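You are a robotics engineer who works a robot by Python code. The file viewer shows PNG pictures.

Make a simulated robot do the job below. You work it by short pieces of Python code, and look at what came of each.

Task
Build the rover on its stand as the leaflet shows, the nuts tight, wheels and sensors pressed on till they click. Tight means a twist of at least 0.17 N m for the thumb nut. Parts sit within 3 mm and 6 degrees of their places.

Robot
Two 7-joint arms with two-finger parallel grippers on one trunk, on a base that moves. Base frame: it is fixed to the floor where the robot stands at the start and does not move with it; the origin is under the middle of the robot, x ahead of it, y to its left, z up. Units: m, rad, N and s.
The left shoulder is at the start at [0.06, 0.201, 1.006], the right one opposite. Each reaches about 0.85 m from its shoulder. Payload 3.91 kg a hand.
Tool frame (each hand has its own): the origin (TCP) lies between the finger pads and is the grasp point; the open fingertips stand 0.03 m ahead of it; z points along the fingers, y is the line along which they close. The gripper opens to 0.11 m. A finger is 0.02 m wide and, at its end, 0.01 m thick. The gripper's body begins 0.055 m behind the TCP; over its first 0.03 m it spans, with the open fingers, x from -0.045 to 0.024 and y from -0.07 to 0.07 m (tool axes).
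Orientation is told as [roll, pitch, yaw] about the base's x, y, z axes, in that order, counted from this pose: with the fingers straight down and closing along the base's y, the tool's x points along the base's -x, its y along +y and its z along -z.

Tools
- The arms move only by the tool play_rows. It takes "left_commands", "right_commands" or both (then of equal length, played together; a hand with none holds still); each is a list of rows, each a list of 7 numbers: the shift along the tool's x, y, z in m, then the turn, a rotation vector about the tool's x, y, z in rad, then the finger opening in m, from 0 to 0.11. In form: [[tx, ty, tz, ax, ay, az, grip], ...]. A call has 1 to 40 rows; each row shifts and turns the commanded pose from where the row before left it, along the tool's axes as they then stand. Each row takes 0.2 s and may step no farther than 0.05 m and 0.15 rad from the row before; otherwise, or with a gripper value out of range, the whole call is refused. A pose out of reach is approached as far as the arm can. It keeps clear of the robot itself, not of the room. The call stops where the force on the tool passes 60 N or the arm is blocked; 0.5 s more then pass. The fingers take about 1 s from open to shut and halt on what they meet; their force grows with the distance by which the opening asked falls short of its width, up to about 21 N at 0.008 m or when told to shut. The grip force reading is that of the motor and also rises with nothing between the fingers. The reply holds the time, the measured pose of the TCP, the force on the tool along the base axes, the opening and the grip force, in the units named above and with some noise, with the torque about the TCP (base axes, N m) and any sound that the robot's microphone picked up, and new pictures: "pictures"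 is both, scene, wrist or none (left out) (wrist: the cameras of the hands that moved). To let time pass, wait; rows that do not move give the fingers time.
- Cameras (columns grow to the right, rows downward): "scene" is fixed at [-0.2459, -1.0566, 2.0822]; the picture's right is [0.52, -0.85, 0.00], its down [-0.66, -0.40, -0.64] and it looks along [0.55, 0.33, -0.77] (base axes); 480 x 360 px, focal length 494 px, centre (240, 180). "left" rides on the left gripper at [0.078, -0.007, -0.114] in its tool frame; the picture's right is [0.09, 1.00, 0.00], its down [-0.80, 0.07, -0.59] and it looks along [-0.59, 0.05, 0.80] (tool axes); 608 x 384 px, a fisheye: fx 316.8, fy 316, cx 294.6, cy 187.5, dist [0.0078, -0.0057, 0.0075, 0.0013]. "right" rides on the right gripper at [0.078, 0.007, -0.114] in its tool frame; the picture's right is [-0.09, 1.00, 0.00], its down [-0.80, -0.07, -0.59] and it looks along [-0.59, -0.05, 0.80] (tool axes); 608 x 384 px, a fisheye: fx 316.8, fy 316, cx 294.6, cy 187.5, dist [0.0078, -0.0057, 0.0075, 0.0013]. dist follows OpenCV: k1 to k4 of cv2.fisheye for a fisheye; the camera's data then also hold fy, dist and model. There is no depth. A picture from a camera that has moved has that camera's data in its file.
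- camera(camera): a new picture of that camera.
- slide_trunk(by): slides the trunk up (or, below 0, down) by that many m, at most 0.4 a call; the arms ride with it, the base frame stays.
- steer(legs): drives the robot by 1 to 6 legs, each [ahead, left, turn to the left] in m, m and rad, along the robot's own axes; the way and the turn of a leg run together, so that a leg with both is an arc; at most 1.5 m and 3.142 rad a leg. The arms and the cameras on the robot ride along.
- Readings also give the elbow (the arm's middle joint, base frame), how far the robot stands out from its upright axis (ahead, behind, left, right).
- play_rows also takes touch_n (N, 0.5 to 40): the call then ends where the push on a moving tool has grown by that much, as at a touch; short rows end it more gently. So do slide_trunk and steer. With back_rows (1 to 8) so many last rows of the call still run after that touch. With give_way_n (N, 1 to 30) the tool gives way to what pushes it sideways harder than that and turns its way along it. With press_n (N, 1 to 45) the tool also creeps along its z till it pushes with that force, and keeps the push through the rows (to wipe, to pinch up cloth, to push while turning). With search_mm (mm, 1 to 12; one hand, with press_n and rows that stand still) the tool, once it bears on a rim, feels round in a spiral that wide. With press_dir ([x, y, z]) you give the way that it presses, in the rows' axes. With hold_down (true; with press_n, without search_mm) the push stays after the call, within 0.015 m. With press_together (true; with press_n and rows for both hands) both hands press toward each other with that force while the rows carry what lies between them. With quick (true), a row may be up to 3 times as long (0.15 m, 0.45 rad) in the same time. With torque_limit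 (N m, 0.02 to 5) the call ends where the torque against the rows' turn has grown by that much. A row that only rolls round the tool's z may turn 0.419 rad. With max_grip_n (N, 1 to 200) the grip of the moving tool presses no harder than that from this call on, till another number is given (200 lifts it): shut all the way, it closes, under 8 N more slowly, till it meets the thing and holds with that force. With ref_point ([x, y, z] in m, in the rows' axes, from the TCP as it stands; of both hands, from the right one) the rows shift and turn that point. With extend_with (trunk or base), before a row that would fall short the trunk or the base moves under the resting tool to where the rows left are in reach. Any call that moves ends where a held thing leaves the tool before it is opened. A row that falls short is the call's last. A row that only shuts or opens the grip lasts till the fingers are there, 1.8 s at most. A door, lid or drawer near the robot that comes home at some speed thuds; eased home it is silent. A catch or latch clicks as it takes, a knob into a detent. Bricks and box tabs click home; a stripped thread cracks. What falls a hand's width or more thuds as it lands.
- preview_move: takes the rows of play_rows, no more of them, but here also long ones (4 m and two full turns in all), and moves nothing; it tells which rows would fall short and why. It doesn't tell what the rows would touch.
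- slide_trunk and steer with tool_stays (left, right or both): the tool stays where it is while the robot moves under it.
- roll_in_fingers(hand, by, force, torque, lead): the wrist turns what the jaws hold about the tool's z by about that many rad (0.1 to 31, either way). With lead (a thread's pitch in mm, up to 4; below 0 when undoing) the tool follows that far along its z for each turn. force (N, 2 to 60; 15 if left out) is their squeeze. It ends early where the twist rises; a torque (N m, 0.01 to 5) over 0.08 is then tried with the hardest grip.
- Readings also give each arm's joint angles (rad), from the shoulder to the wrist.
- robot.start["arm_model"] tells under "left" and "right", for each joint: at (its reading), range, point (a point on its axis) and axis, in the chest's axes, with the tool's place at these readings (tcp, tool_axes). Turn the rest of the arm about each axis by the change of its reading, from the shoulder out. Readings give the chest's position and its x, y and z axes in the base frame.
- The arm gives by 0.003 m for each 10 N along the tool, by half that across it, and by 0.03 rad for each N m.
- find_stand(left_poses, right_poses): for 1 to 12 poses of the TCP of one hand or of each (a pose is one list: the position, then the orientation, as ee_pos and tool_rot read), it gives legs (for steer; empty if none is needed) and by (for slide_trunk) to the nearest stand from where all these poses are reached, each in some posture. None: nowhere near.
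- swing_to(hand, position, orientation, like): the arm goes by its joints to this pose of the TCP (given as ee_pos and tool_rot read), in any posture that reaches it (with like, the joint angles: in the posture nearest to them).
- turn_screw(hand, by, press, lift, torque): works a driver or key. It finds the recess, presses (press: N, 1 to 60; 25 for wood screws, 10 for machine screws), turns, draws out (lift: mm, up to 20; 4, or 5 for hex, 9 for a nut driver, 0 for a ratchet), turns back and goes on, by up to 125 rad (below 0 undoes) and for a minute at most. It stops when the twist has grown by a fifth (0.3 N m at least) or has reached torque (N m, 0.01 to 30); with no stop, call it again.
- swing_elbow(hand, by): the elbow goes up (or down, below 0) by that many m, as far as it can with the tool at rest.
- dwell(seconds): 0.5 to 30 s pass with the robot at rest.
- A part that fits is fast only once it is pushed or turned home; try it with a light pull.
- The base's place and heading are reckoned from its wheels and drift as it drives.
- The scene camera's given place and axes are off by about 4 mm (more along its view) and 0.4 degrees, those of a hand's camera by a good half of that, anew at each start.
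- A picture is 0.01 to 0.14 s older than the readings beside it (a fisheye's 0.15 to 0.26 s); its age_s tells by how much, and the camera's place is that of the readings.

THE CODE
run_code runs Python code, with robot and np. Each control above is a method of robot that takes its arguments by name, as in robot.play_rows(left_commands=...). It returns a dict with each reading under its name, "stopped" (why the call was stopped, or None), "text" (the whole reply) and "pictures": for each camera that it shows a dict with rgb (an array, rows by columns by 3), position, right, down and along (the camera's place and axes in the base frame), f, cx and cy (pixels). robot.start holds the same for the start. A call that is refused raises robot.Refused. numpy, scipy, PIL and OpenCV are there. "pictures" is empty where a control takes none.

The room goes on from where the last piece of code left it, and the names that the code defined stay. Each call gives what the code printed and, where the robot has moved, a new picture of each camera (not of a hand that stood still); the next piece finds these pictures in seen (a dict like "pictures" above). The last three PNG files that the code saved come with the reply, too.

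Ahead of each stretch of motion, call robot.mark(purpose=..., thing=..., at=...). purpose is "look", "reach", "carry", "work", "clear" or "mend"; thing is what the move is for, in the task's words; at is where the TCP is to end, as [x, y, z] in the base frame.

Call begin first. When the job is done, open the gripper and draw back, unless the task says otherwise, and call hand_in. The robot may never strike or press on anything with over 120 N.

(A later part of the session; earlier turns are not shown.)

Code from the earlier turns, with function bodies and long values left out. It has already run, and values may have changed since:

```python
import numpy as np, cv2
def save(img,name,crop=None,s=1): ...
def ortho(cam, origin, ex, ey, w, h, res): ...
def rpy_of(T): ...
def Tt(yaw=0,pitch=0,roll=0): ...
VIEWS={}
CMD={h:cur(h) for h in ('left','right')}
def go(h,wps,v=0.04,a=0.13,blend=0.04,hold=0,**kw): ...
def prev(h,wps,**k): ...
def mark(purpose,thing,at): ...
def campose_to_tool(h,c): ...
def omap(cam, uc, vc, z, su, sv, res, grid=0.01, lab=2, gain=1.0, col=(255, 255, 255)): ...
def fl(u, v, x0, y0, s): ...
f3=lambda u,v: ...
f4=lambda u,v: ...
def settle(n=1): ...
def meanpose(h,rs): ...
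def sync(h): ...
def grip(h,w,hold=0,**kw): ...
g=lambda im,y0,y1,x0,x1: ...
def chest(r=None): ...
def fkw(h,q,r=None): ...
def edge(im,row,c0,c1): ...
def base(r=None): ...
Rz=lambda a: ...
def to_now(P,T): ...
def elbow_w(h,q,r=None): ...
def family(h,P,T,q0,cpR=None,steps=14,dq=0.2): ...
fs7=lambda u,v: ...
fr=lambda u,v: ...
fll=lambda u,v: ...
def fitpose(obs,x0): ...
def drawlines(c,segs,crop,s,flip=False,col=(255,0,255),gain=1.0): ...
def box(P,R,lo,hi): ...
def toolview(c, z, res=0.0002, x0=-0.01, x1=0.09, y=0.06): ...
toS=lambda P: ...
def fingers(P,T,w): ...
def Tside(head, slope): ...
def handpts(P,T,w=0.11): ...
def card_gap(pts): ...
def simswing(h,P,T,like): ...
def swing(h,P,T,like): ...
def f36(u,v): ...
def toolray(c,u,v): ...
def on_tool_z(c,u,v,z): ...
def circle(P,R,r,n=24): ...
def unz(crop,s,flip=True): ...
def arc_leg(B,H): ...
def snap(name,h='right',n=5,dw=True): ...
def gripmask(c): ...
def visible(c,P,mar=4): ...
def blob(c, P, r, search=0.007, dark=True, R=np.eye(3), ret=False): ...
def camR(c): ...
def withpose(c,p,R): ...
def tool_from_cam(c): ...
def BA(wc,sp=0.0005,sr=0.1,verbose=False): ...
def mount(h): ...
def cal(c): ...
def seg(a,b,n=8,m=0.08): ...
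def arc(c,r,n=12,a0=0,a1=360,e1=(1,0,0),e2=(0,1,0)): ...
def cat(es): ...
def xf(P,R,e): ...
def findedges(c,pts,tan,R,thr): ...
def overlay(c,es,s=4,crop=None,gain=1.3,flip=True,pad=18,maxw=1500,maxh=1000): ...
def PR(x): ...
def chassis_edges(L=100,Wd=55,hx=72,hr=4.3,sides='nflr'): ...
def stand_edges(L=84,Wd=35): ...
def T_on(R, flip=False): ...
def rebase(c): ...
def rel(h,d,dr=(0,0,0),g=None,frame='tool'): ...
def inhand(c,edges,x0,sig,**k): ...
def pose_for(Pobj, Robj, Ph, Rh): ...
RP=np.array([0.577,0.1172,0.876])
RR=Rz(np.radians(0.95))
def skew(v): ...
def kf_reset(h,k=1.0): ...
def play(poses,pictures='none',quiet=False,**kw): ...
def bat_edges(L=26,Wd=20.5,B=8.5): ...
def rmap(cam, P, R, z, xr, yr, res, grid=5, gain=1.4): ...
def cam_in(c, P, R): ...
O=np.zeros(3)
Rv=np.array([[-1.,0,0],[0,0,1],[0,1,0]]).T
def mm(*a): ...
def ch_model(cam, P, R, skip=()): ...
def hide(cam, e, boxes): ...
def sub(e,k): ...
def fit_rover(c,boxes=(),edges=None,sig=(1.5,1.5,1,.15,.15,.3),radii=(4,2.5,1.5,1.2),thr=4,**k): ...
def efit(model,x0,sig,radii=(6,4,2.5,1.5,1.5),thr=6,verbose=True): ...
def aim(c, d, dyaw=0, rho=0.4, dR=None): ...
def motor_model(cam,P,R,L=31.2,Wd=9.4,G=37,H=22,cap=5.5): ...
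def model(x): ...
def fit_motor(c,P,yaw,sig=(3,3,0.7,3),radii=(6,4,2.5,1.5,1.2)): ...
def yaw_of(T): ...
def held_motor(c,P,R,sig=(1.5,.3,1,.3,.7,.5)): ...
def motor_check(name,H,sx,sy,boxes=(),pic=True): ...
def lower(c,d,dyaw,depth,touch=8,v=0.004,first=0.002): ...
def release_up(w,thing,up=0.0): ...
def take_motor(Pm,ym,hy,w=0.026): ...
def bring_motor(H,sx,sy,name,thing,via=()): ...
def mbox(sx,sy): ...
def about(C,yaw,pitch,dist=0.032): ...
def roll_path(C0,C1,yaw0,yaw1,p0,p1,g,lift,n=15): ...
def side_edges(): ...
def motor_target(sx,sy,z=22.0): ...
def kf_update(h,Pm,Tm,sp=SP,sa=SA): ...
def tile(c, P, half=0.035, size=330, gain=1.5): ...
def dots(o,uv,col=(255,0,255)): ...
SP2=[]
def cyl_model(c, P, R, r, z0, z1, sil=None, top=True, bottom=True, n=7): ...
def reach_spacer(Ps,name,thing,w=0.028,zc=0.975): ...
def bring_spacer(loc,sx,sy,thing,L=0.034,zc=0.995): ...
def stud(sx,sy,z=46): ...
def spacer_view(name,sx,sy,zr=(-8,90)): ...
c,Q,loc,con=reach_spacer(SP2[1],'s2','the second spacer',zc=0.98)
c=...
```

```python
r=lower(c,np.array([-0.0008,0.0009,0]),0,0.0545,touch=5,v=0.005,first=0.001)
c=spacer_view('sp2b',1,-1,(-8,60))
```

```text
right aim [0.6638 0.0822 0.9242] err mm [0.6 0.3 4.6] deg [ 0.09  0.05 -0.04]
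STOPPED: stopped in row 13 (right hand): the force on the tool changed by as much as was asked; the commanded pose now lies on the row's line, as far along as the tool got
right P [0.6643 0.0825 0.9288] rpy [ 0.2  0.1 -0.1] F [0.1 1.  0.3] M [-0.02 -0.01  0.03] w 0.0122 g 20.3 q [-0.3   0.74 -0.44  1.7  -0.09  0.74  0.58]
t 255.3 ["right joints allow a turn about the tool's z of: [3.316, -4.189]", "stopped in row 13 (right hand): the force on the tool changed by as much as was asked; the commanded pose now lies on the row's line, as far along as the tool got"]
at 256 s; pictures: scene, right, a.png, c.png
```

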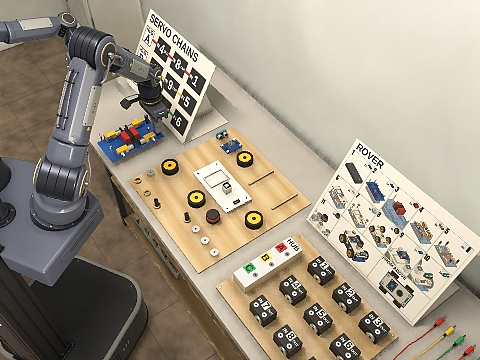

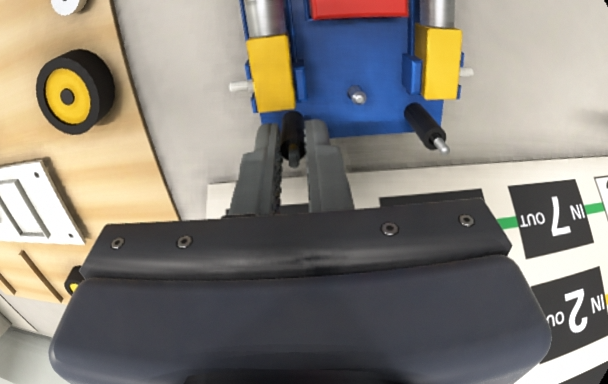

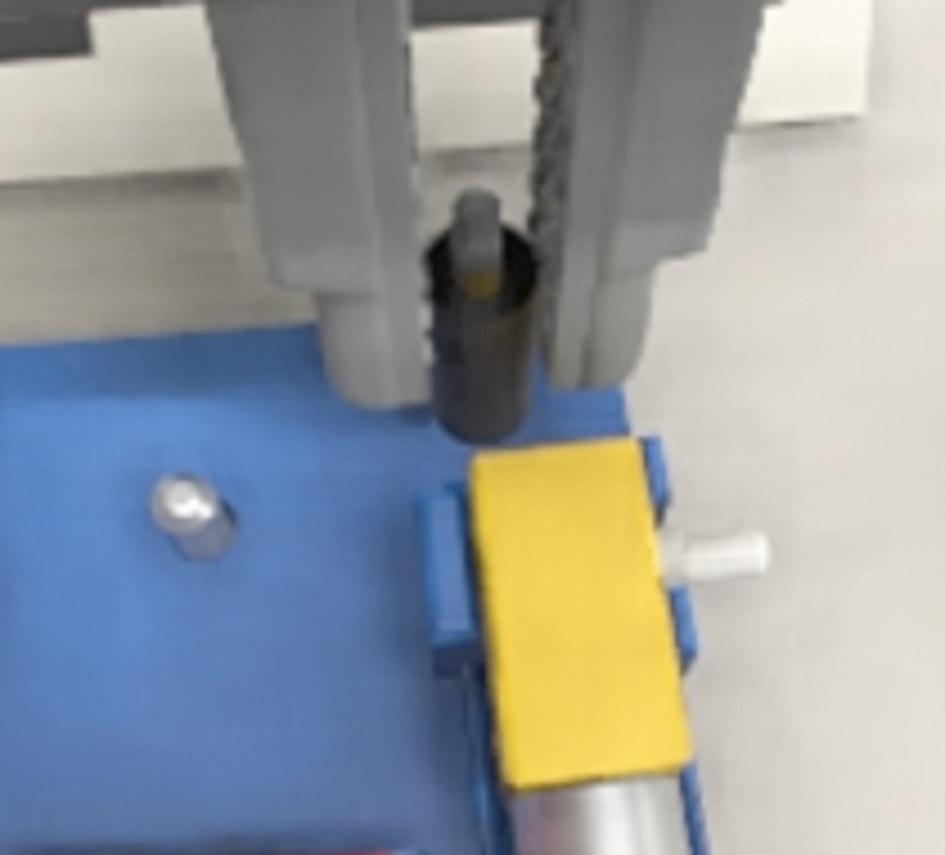

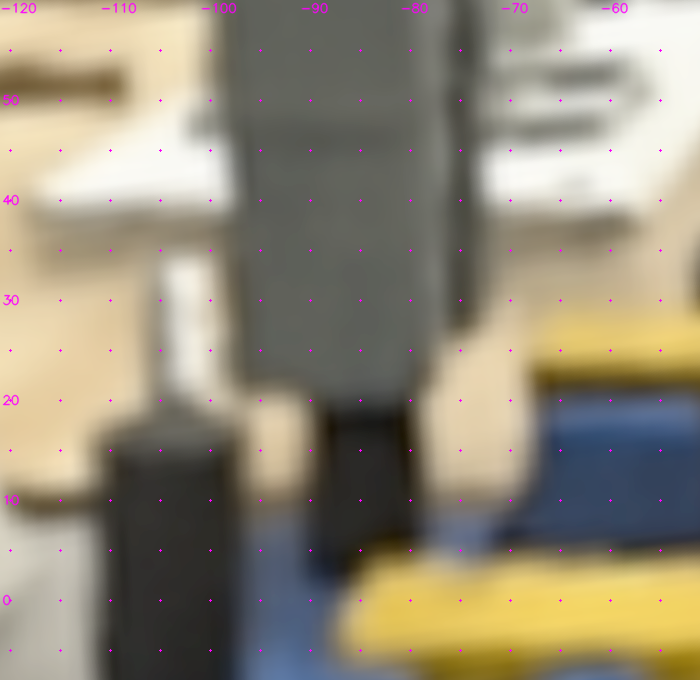

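```python
release_up(0.02,'the second spacer')
c,Q,loc,con=reach_spacer(SP2[2],'s3','the third spacer',zc=0.982)
if con>12 and np.abs(loc[:2]).max()<0.003 and bring_spacer(loc,-1,1,'the third spacer',zc=1.0):
    c=spacer_view('sp3',-1,1)
```

```text
right aim [ 0.5136 -0.1722  0.9061] err mm [ 1.3 -1.6 -0.9] deg [-0.11 -0.06  0.05]
right P [ 0.5149 -0.1738  0.9052] rpy [-0.1 -0.1  0.1] F [0.1 0.7 0.4] M [ 0.02 -0.    0.04] w 0.027 g 0.0 q [ 0.05  0.28 -0.72  2.43 -0.28  0.27  0.07]
t 259.9 ["right joints allow a turn about the tool's z of: [4.363, -3.665]"]
bore at [ 513.5 -172.3  889.1] contrast 25.0 r 3.11 in tool [ 1.   0.8 16.1]
width 0.0119
right aim [0.4908 0.1516 0.9761] err mm [-2.1 -0.7  0.3] deg [-0.11 -0.06  0.05]
right P [0.4887 0.1509 0.9764] rpy [-0.1 -0.1  0.1] F [ 0.2 -0.   0.2] M [-0.02  0.01 -0.01] w 0.0119 g 20.7 q [-0.7   0.58 -0.3   2.   -0.23  0.74  1.15]
t 264.4 ["right joints allow a turn about the tool's z of: [2.967, -4.887]"]
at 265 s; pictures: scene, right, a.png, c.png
```

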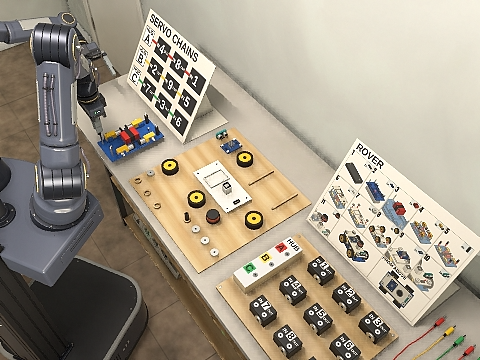

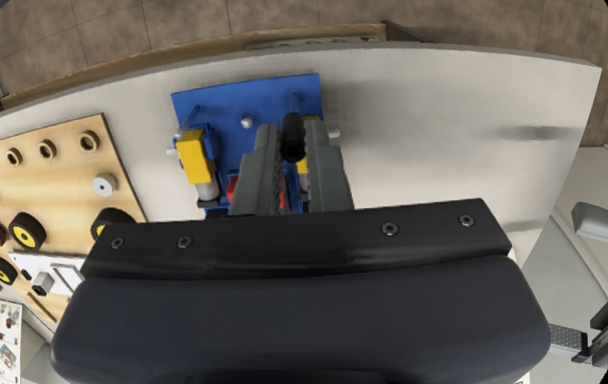

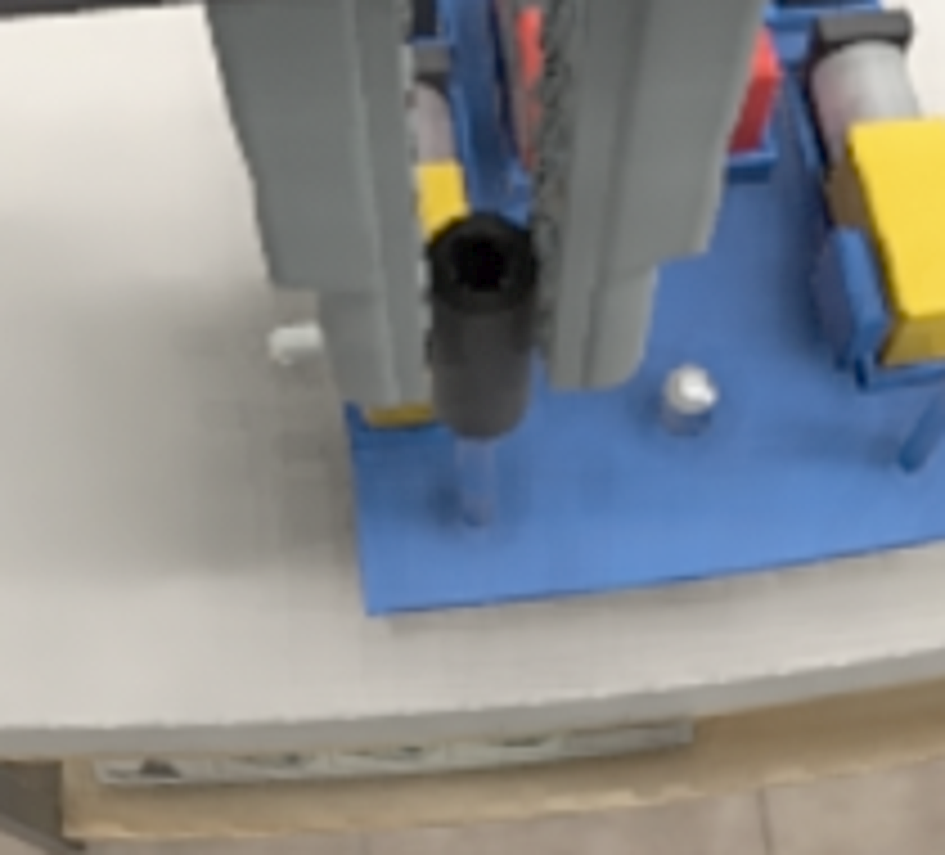

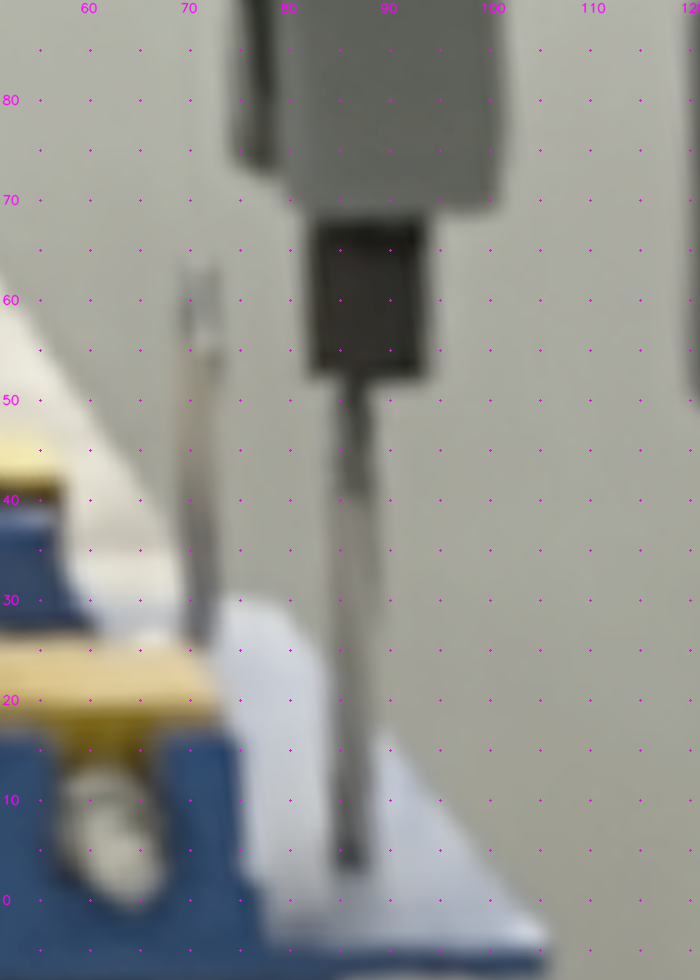

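```python
r=lower(c,np.array([-0.0012,-0.0008,0]),0,0.0535,touch=5,v=0.005,first=0.0007)
c=spacer_view('sp3b',-1,1,(-8,60))
```

```text
right aim [0.4907 0.1517 0.9226] err mm [ 0.2 -0.1  4.4] deg [-0.04 -0.01 -0.02]
STOPPED: stopped in row 13 (right hand): the force on the tool changed by as much as was asked; the commanded pose now lies on the row's line, as far along as the tool got
right P [0.4908 0.1515 0.927 ] rpy [-0.1 -0.1  0.1] F [-0.1  0.9 -0.6] M [ 0.    0.   -0.04] w 0.0119 g 21.4 q [-0.66  0.71 -0.3   2.03 -0.23  0.58  1.15]
t 268.0 ["right joints allow a turn about the tool's z of: [2.967, -4.887]", "stopped in row 13 (right hand): the force on the tool changed by as much as was asked; the commanded pose now lies on the row's line, as far along as the tool got"]
at 268 s; pictures: scene, right, a.png, c.png
```

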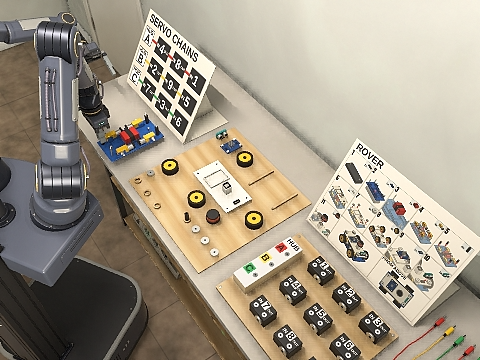

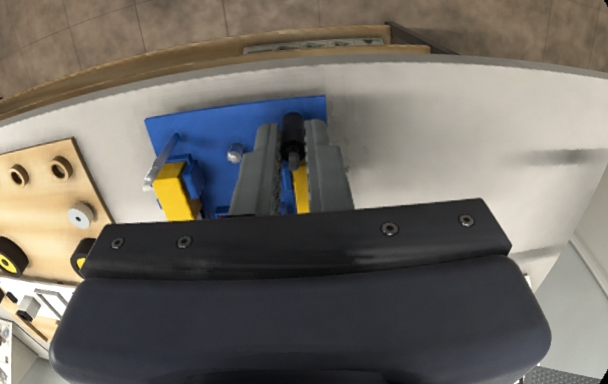

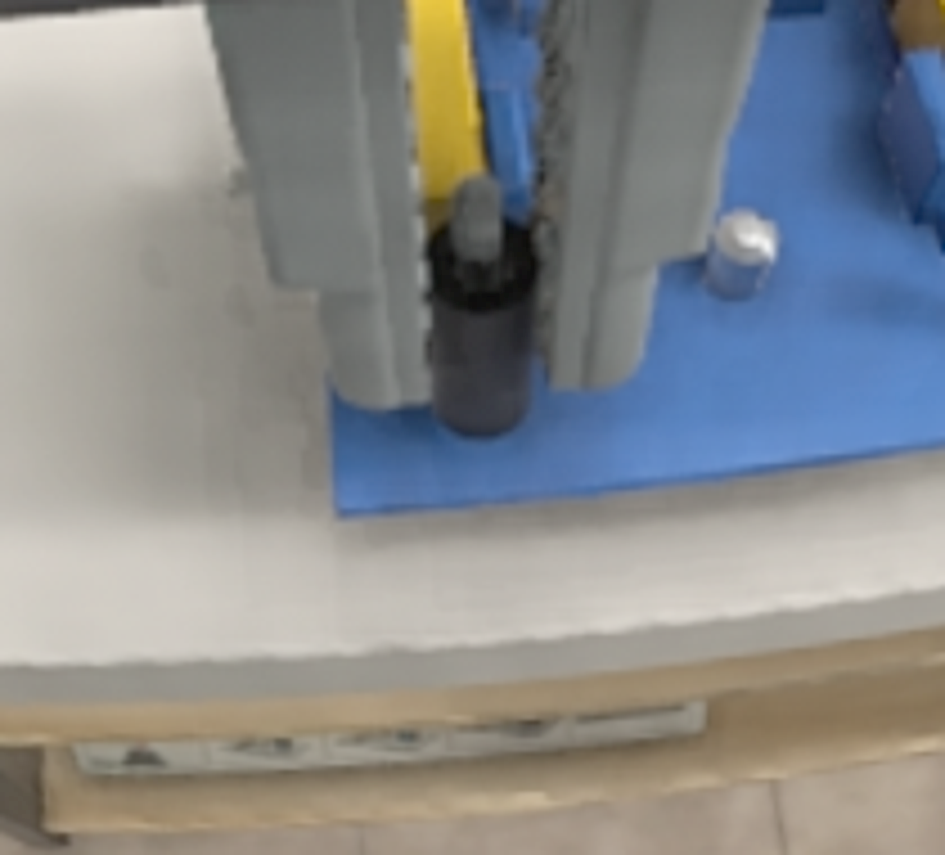

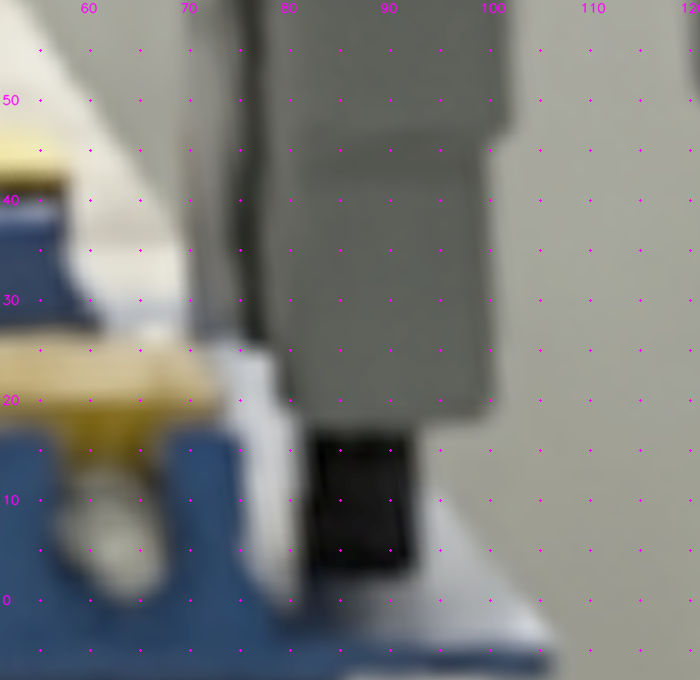

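```python
release_up(0.02,'the third spacer')
c,Q,loc,con=reach_spacer(SP2[3],'s4','the fourth spacer',zc=0.985)
if con>12 and np.abs(loc[:2]).max()<0.003 and bring_spacer(loc,-1,-1,'the fourth spacer',zc=1.0):
    c=spacer_view('sp4',-1,-1)
```

```text
right aim [ 0.5609 -0.2718  0.9058] err mm [-0.3  1.7  0.5] deg [-0.11  0.   -0.06]
right P [ 0.5606 -0.2702  0.9063] rpy [-0.1  0.  -0.1] F [0.6 0.1 0.9] M [-0.03  0.02 -0.01] w 0.0278 g 0.1 q [ 0.35  0.32 -0.74  2.17  0.09  0.43 -0.56]
t 273.7 ["right joints allow a turn about the tool's z of: [4.538, -3.491]"]
bore at [ 560.7 -272.   888.8] contrast 22.7 r 3.07 in tool [-0.5 -1.3 17.2]
width 0.0122
right aim [0.4905 0.0796 0.9772] err mm [-0.7 -0.8 -0. ] deg [-0.11  0.11 -0.06]
right P [0.4898 0.0787 0.9772] rpy [-0.1  0.1 -0.1] F [ 0.1  0.3 -0.1] M [ 0.   -0.01 -0.02] w 0.0122 g 21.3 q [-0.59  0.41 -0.3   2.19 -0.34  0.69  1.13]
t 278.7 ["right joints allow a turn about the tool's z of: [3.316, -4.887]"]
at 279 s; pictures: scene, right, a.png, c.png
```

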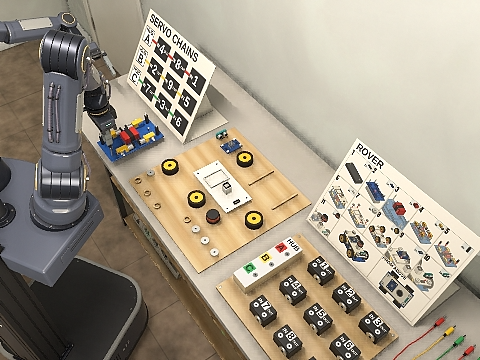

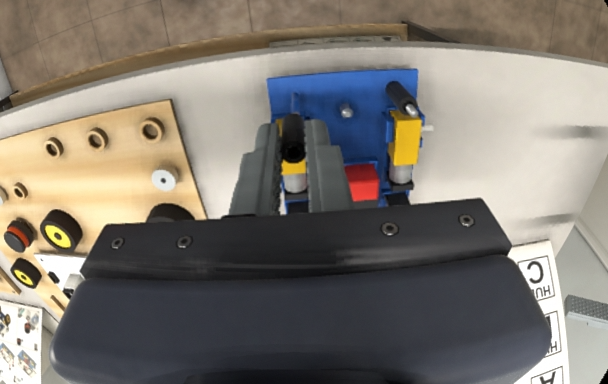

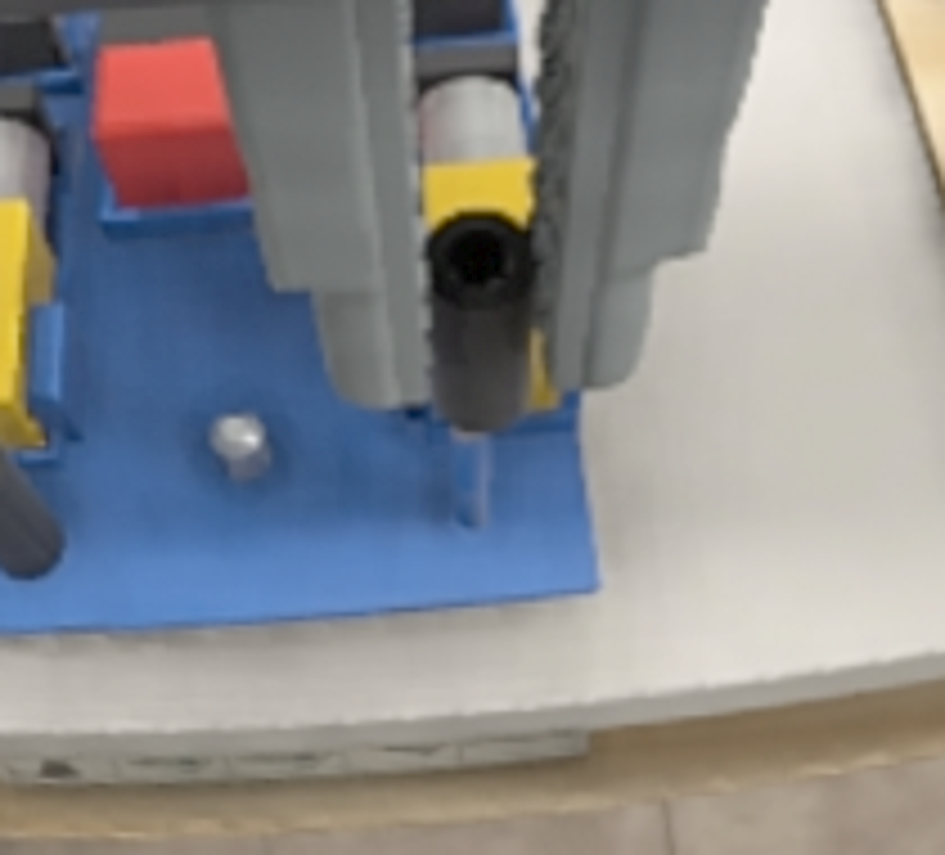

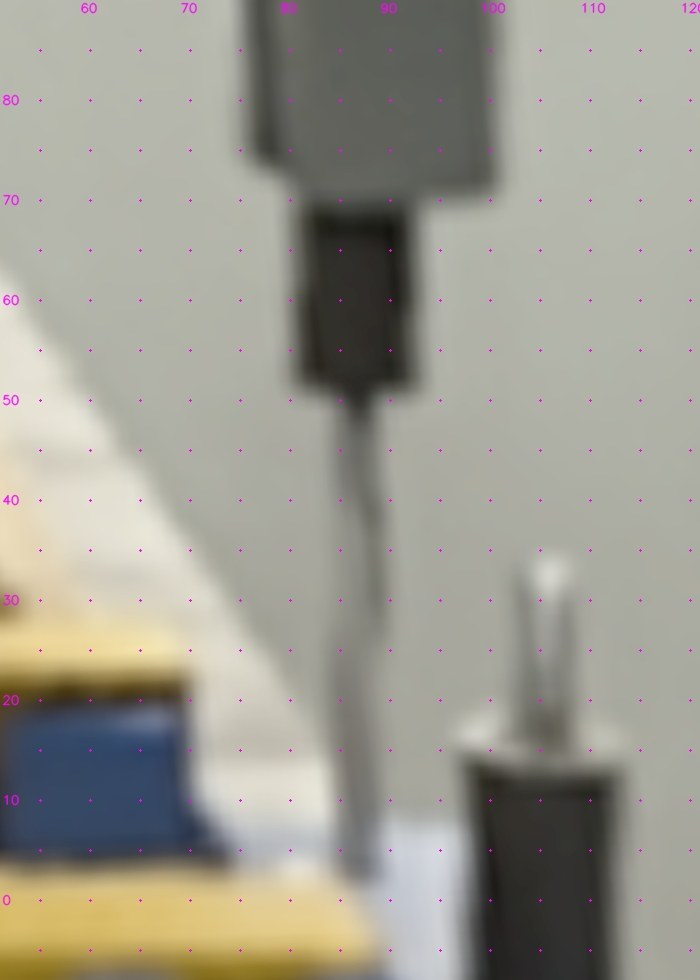

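```python
r=lower(c,np.array([0.0002,-0.0011,0]),0,0.053,touch=5,v=0.005,first=0.0007)
c=spacer_view('sp4b',-1,-1,(-8,60))
```

```text
right aim [0.4896 0.0804 0.9244] err mm [ 0.5 -0.1  4.6] deg [-0.09  0.05 -0.03]
STOPPED: stopped in row 13 (right hand): the force on the tool changed by as much as was asked; the commanded pose now lies on the row's line, as far along as the tool got
right P [0.4901 0.0803 0.929 ] rpy [-0.2  0.1 -0.1] F [0.  0.  0.8] M [-0.02  0.    0.  ] w 0.0122 g 21.1 q [-0.55  0.56 -0.31  2.22 -0.36  0.51  1.14]
t 282.3 ["right joints allow a turn about the tool's z of: [3.316, -4.887]", "stopped in row 13 (right hand): the force on the tool changed by as much as was asked; the commanded pose now lies on the row's line, as far along as the tool got"]
at 283 s; pictures: scene, right, a.png, c.png
```

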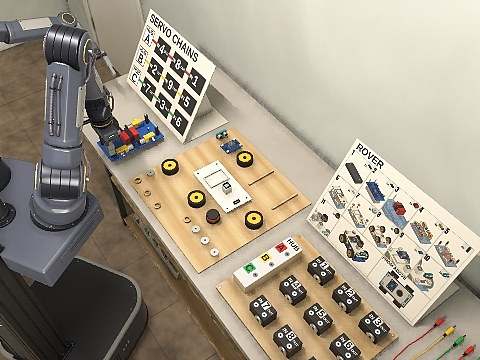

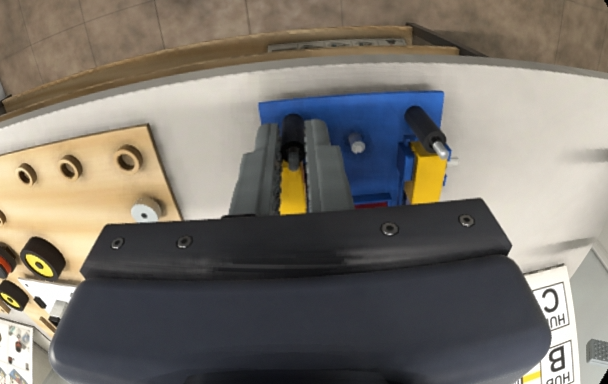

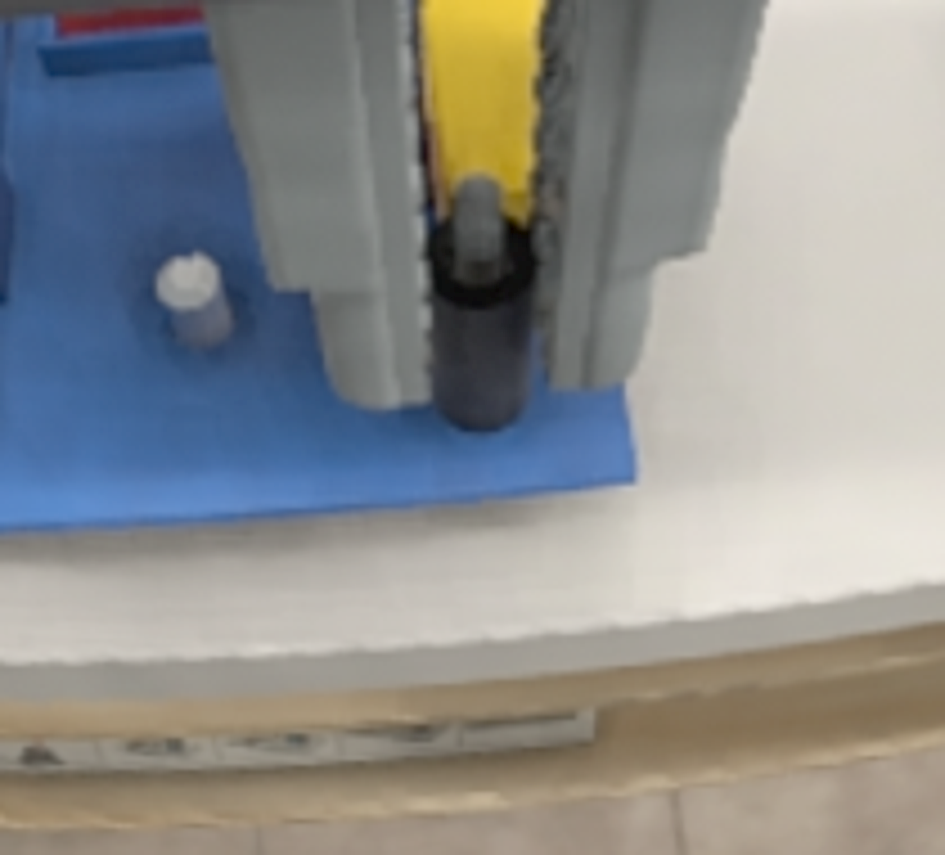

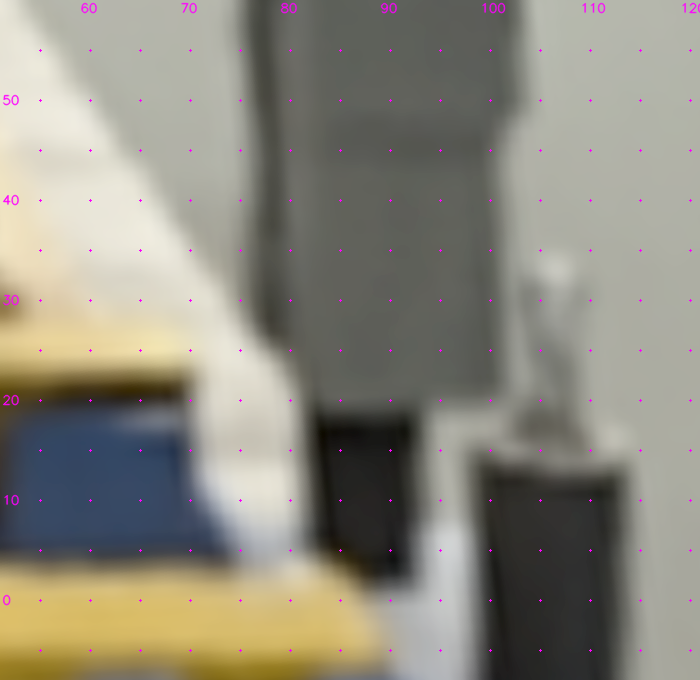

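```python
release_up(0.02,'the fourth spacer')
print([n for n in VIEWS])
import os; print([f for f in os.listdir('.')][:50])
DK=np.array([[0.718,-0.15,0.867],[0.718,-0.23,0.867],[0.718,-0.31,0.867]])
for n,v in VIEWS.items():
    if v.get('hand')!='right': continue
    try: c=cal(n)
    except Exception as e: continue
    vis=visible(c,DK,0); ds=[np.linalg.norm(p-c['position']) for p in DK]
    if vis.any(): print(n,c['position'].round(3),vis,np.round(ds,2))
```

```text
['r1', 'l1', 'r2', 'l2', 'r3', 'leaf1', 'leaf2', 'leaf3', 'r4', 'r4b', 's1', 's2', 's3', 's4', 's5', 'm1', 'm1l', 'm2', 'm3', 'm4', 'put', 'n1', 'n1l', 'n2', 'n3', 'n4', 'n5', 'c1', 'c1l', 'c2', 'c2l', 'c3', 'c3l', 'c4', 'b1', 'b2', 'b3', 'b3l', 'b4', 'b4l', 'mo1', 't', 'p1', 'p1l', 'p2', 'p2l', 'mo3', 'p3', 'p3l', 'p4', 'p4l', 'mo4', 'f1', 'f2', 'mo5', 'p5', 'p5l', 'p6', 'p6l', 'mo6', 'f3', 'f4', 'mo7', 'p7', 'p7l', 'p7b', 'p7bl', 'sp1', 'sp1l', 'sp1b', 'sp1bl', 'sp2', 'sp2l', 'sp2b', 'sp2bl', 'sp3', 'sp3l', 'sp3b', 'sp3bl', 'sp4', 'sp4l', 'sp4b', 'sp4bl']
['now.json', '.link', '.new', 'a.png', '.mark', 'c.png', '.shown', 'printed.txt', 'pics', 'b.png']
r1 [ 0.339 -0.198  1.345] [ True  True False] [0.61 0.61 0.62]
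r2 [ 0.595 -0.149  1.346] [ True  True False] [0.49 0.5  0.52]
s5 [ 0.967 -0.364  1.047] [ True  True False] [0.37 0.34 0.31]
m1 [ 0.769 -0.273  1.142] [ True False False] [0.31 0.28 0.28]
m2 [ 0.676 -0.157  1.017] [ True False False] [0.16 0.17 0.22]
n2 [ 0.565 -0.176  1.155] [ True  True  True] [0.33 0.33 0.35]
n3 [ 0.72  -0.269  1.105] [False False  True] [0.27 0.24 0.24]
b1 [ 0.533 -0.187  1.05 ] [ True  True  True] [0.26 0.26 0.29]
b2 [ 0.536 -0.183  1.016] [False  True False] [0.24 0.24 0.27]
b3 [0.503 0.124 1.051] [ True  True False] [0.39 0.45 0.52]
b4 [0.503 0.124 1.037] [ True  True False] [0.39 0.45 0.51]
mo1 [ 0.674 -0.016  1.04 ] [ True False False] [0.22 0.28 0.34]
p1 [0.532 0.167 1.055] [ True False False] [0.41 0.48 0.55]
p2 [0.531 0.167 1.033] [ True False False] [0.4  0.47 0.54]
mo3 [ 0.578 -0.158  1.046] [False  True False] [0.23 0.24 0.27]
p3 [0.468 0.081 1.059] [False  True  True] [0.39 0.44 0.5 ]
p4 [0.469 0.081 1.033] [False  True  True] [0.38 0.43 0.49]
mo4 [ 0.452 -0.392  0.937] [ True  True False] [0.37 0.32 0.29]
f1 [ 0.683 -0.393  1.023] [False  True False] [0.29 0.23 0.18]
f2 [ 0.475 -0.391  0.916] [ True  True False] [0.35 0.3  0.26]
p5 [0.536 0.081 1.055] [False  True False] [0.35 0.41 0.47]
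p6 [0.534 0.081 1.031] [ True  True False] [0.34 0.4  0.46]
mo6 [ 0.623 -0.038  0.948] [ True  True  True] [0.17 0.23 0.3 ]
f3 [ 0.764 -0.078  1.019] [False  True False] [0.17 0.22 0.28]
f4 [ 0.549 -0.065  0.924] [False  True  True] [0.2  0.24 0.3 ]
mo7 [ 0.716 -0.013  1.046] [ True False False] [0.23 0.28 0.35]
p7 [0.466 0.167 1.055] [ True  True False] [0.45 0.51 0.57]
p7b [0.468 0.166 1.033] [ True  True False] [0.44 0.5  0.56]
sp1 [0.585 0.162 1.091] [ True False False] [0.41 0.47 0.54]
sp1b [0.587 0.161 1.042] [ True False False] [0.38 0.45 0.52]
sp2 [0.587 0.09  1.095] [ True  True False] [0.36 0.41 0.48]
sp2b [0.589 0.089 1.045] [ True  True False] [0.32 0.39 0.46]
sp3 [0.413 0.158 1.091] [False  True  True] [0.49 0.54 0.6 ]
sp3b [0.414 0.159 1.042] [False  True  True] [0.47 0.52 0.59]
sp4 [0.414 0.087 1.093] [False False  True] [0.45 0.49 0.55]
sp4b [0.414 0.088 1.045] [False False  True] [0.42 0.47 0.53]
at 284 s; pictures: scene, right
```

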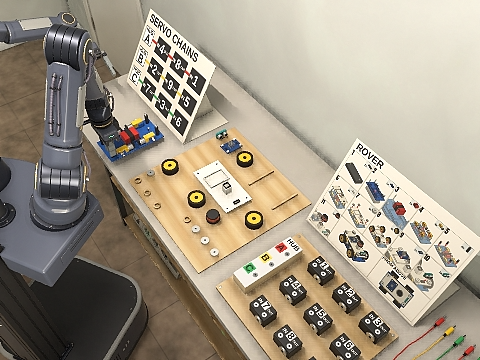

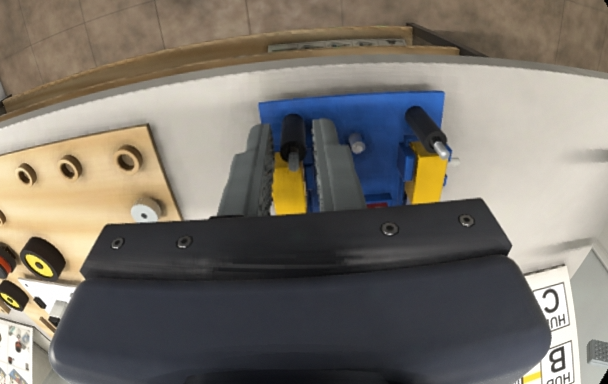

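```python
for n,f in zip(['leaf1','leaf2','leaf3'],['a.png','b.png','c.png']):
    c=VIEWS[n]; print(n,c['position'].round(3))
    o=ortho(c,np.array([0.857+0.5*0.16,-0.69,0.85+0.866*0.16]),np.array([0,-1.,0]),-np.array([0.5,0,0.866]),1500,1150,0.00030)
    save(o,f)
```

```text
leaf1 [ 0.728 -0.689  1.088]
leaf2 [ 0.744 -0.699  1.072]
leaf3 [ 0.745 -0.689  1.051]
at 284 s; pictures: a.png, b.png, c.png
```

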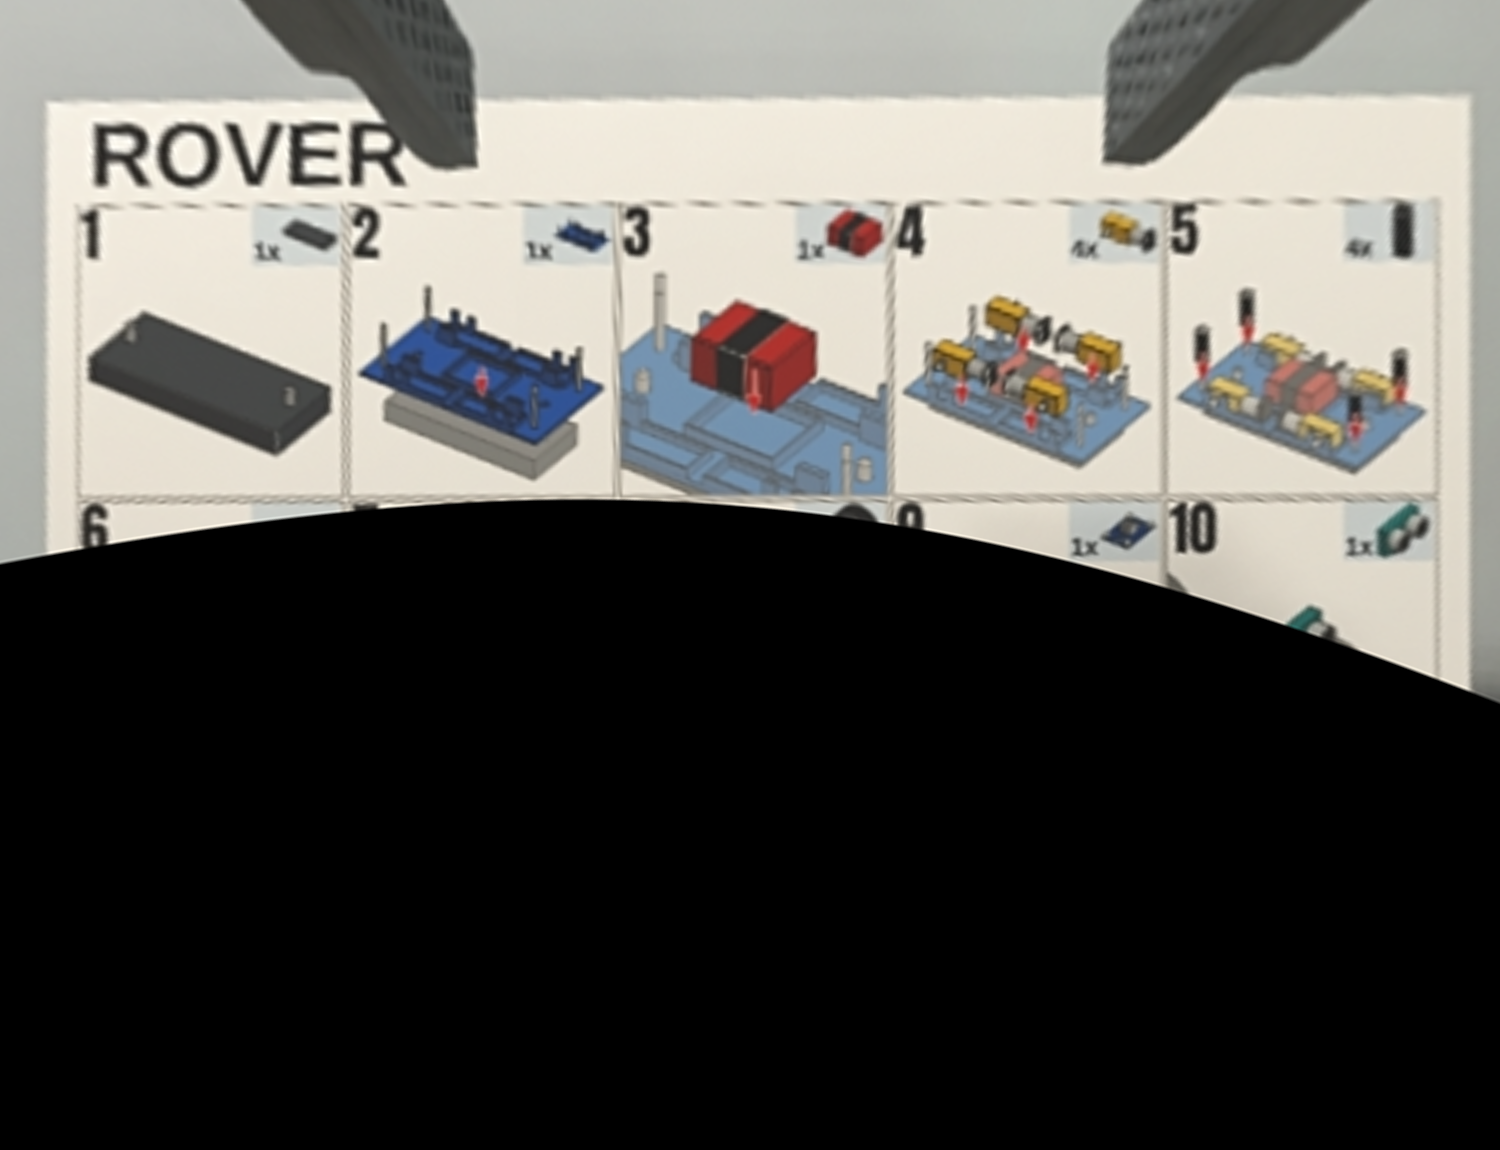

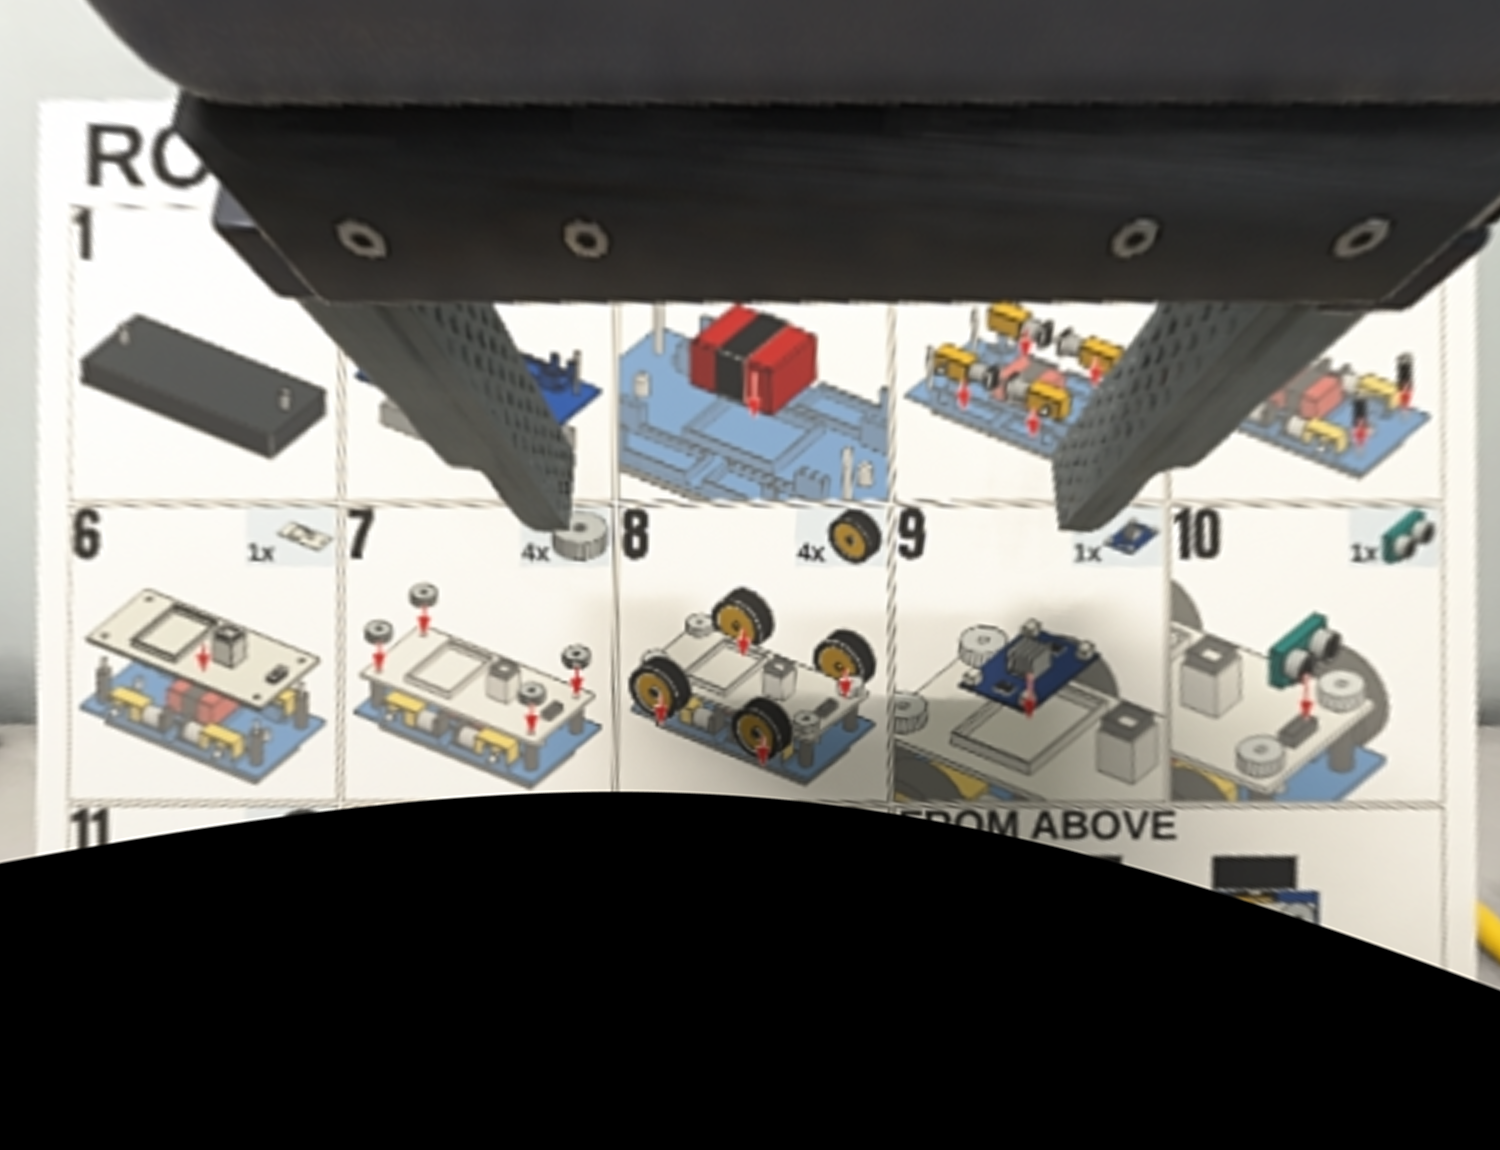

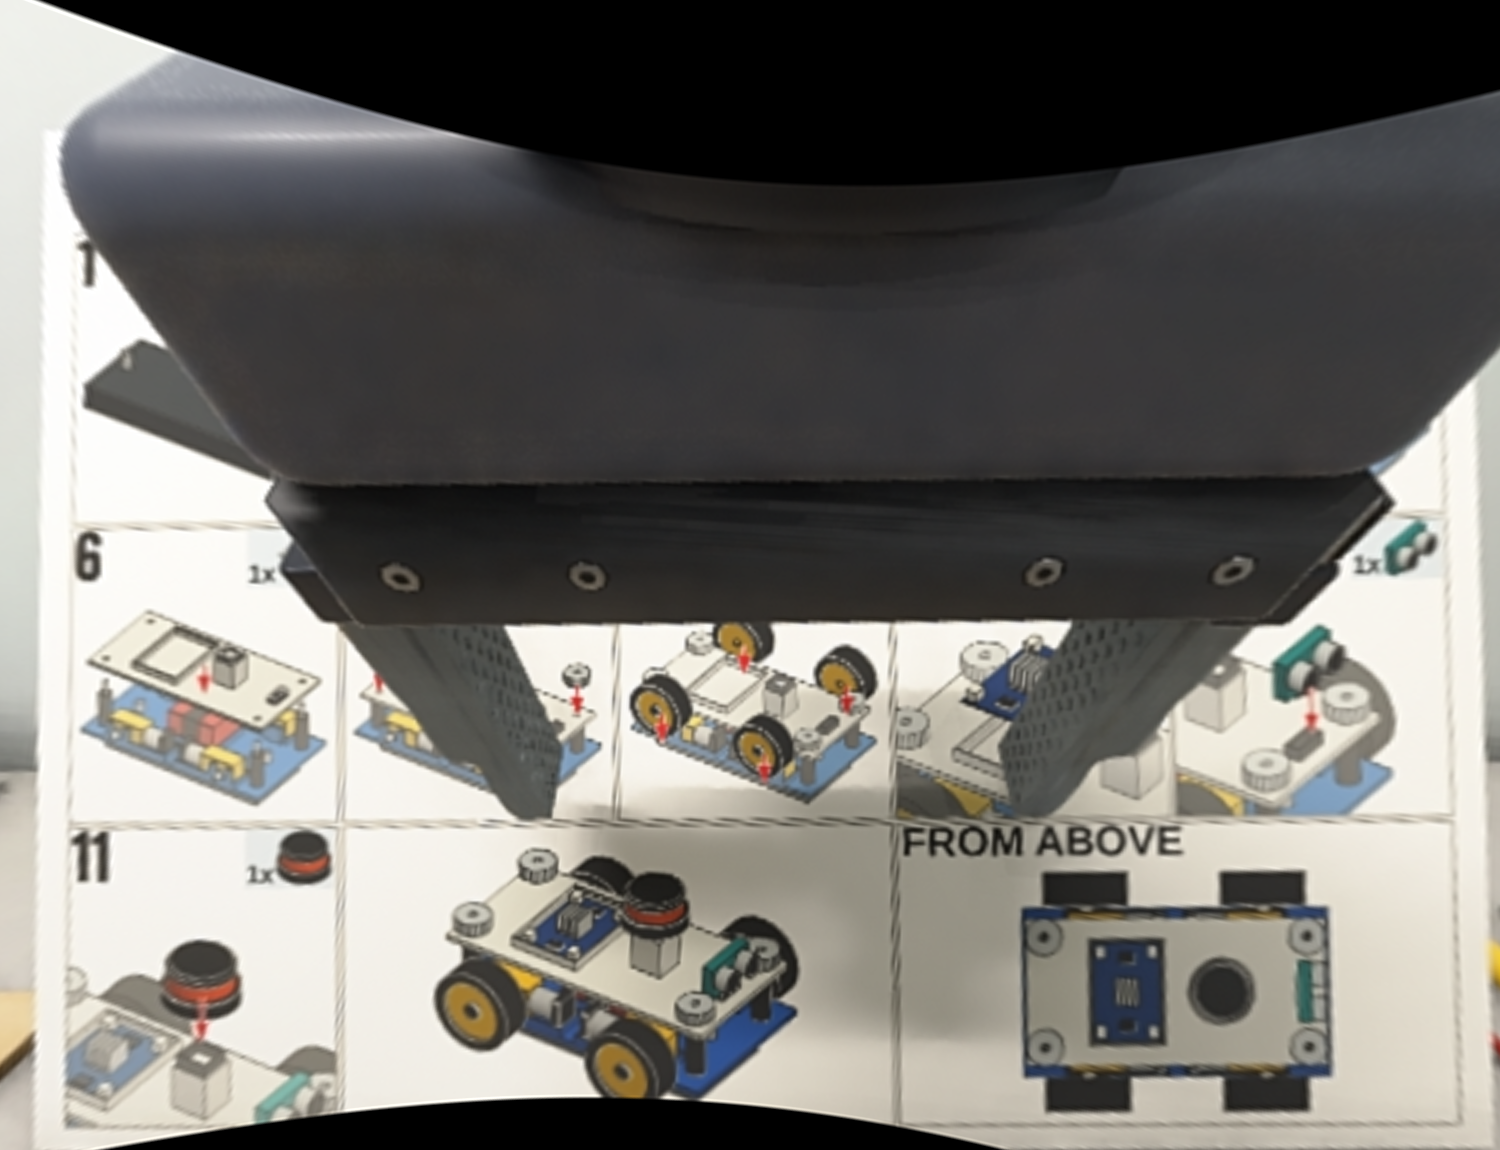

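```python
for n in ['n2','n3','n4','n5','c1','c2','c3','c4','b1','b2','b3','b4']:
    v=VIEWS[n]; print(n,v['P'].round(3),np.degrees(rpy_of(v['T'])).round(1),v['w'],v['q'].round(2))
ims=[omap(cal(n),0.718,-0.232,0.867,0.14,0.26,0.00025,gain=0.8) for n in ('n2','b1')]
save(np.vstack(ims),'a.png')
ims=[tile(cal(n),np.array([0.718,-0.26,0.88]),0.04,450,gain=1.0)[0] for n in ('n2','b1','b2','f1','f3','mo6')]
save(np.vstack([np.hstack(ims[:3]),np.hstack(ims[3:])]),'b.png')
```

```text
n2 [ 0.64  -0.17   1.039] [-0.   0.3  9.9] 0.0745 [ 1.57  0.27  1.25  1.9  -0.66  1.13  0.3 ]
n3 [ 0.791 -0.299  0.991] [  0.1  -0.3 -17.9] 0.0745 [ 1.29  0.72  0.92  1.21 -0.88  1.32  0.47]
n4 [ 0.817 -0.31   0.918] [ -6.2  -2.  -18.4] 0.0745 [ 1.19  0.87  0.8   1.13 -1.05  1.24  0.53]
n5 [ 0.811 -0.309  0.963] [  0.1  -0.1 -14.8] 0.0575 [ 1.25  0.81  0.91  1.1  -0.93  1.33  0.38]
c1 [0.575 0.117 0.929] [ 0.3  0.2 90.8] 0.0575 [ 0.54  0.97  1.02  1.91 -1.25  1.24  0.07]
c2 [0.578 0.115 0.925] [ 0.2  0.2 90.9] 0.0575 [ 0.54  0.98  1.    1.9  -1.26  1.23  0.06]
c3 [0.577 0.117 0.908] [ 0.1  0.1 90.8] 0.0575 [ 0.53  1.    0.96  1.91 -1.3   1.2   0.08]
c4 [0.577 0.117 0.983] [ 0.   0.1 86.1] 0.0684 [ 0.53  0.86  1.09  1.87 -1.12  1.31  0.09]
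b1 [ 0.584 -0.13   0.935] [-0.2  0.1 53.7] 0.0625 [ 1.44  0.52  1.17  2.2  -1.11  0.94  0.04]
b2 [ 0.587 -0.127  0.9  ] [ 0.1  0.2 53.7] 0.0565 [ 1.34  0.63  1.03  2.2  -1.25  0.91  0.14]
b3 [0.579 0.117 0.934] [-0.2  0.3  1.2] 0.0418 [ 0.41  0.83  0.81  1.89 -1.09  1.09  1.54]
b4 [0.579 0.117 0.921] [-0.1  0.3  0.6] 0.0418 [ 0.4   0.85  0.78  1.9  -1.12  1.06  1.56]
at 284 s; pictures: a.png, b.png
```

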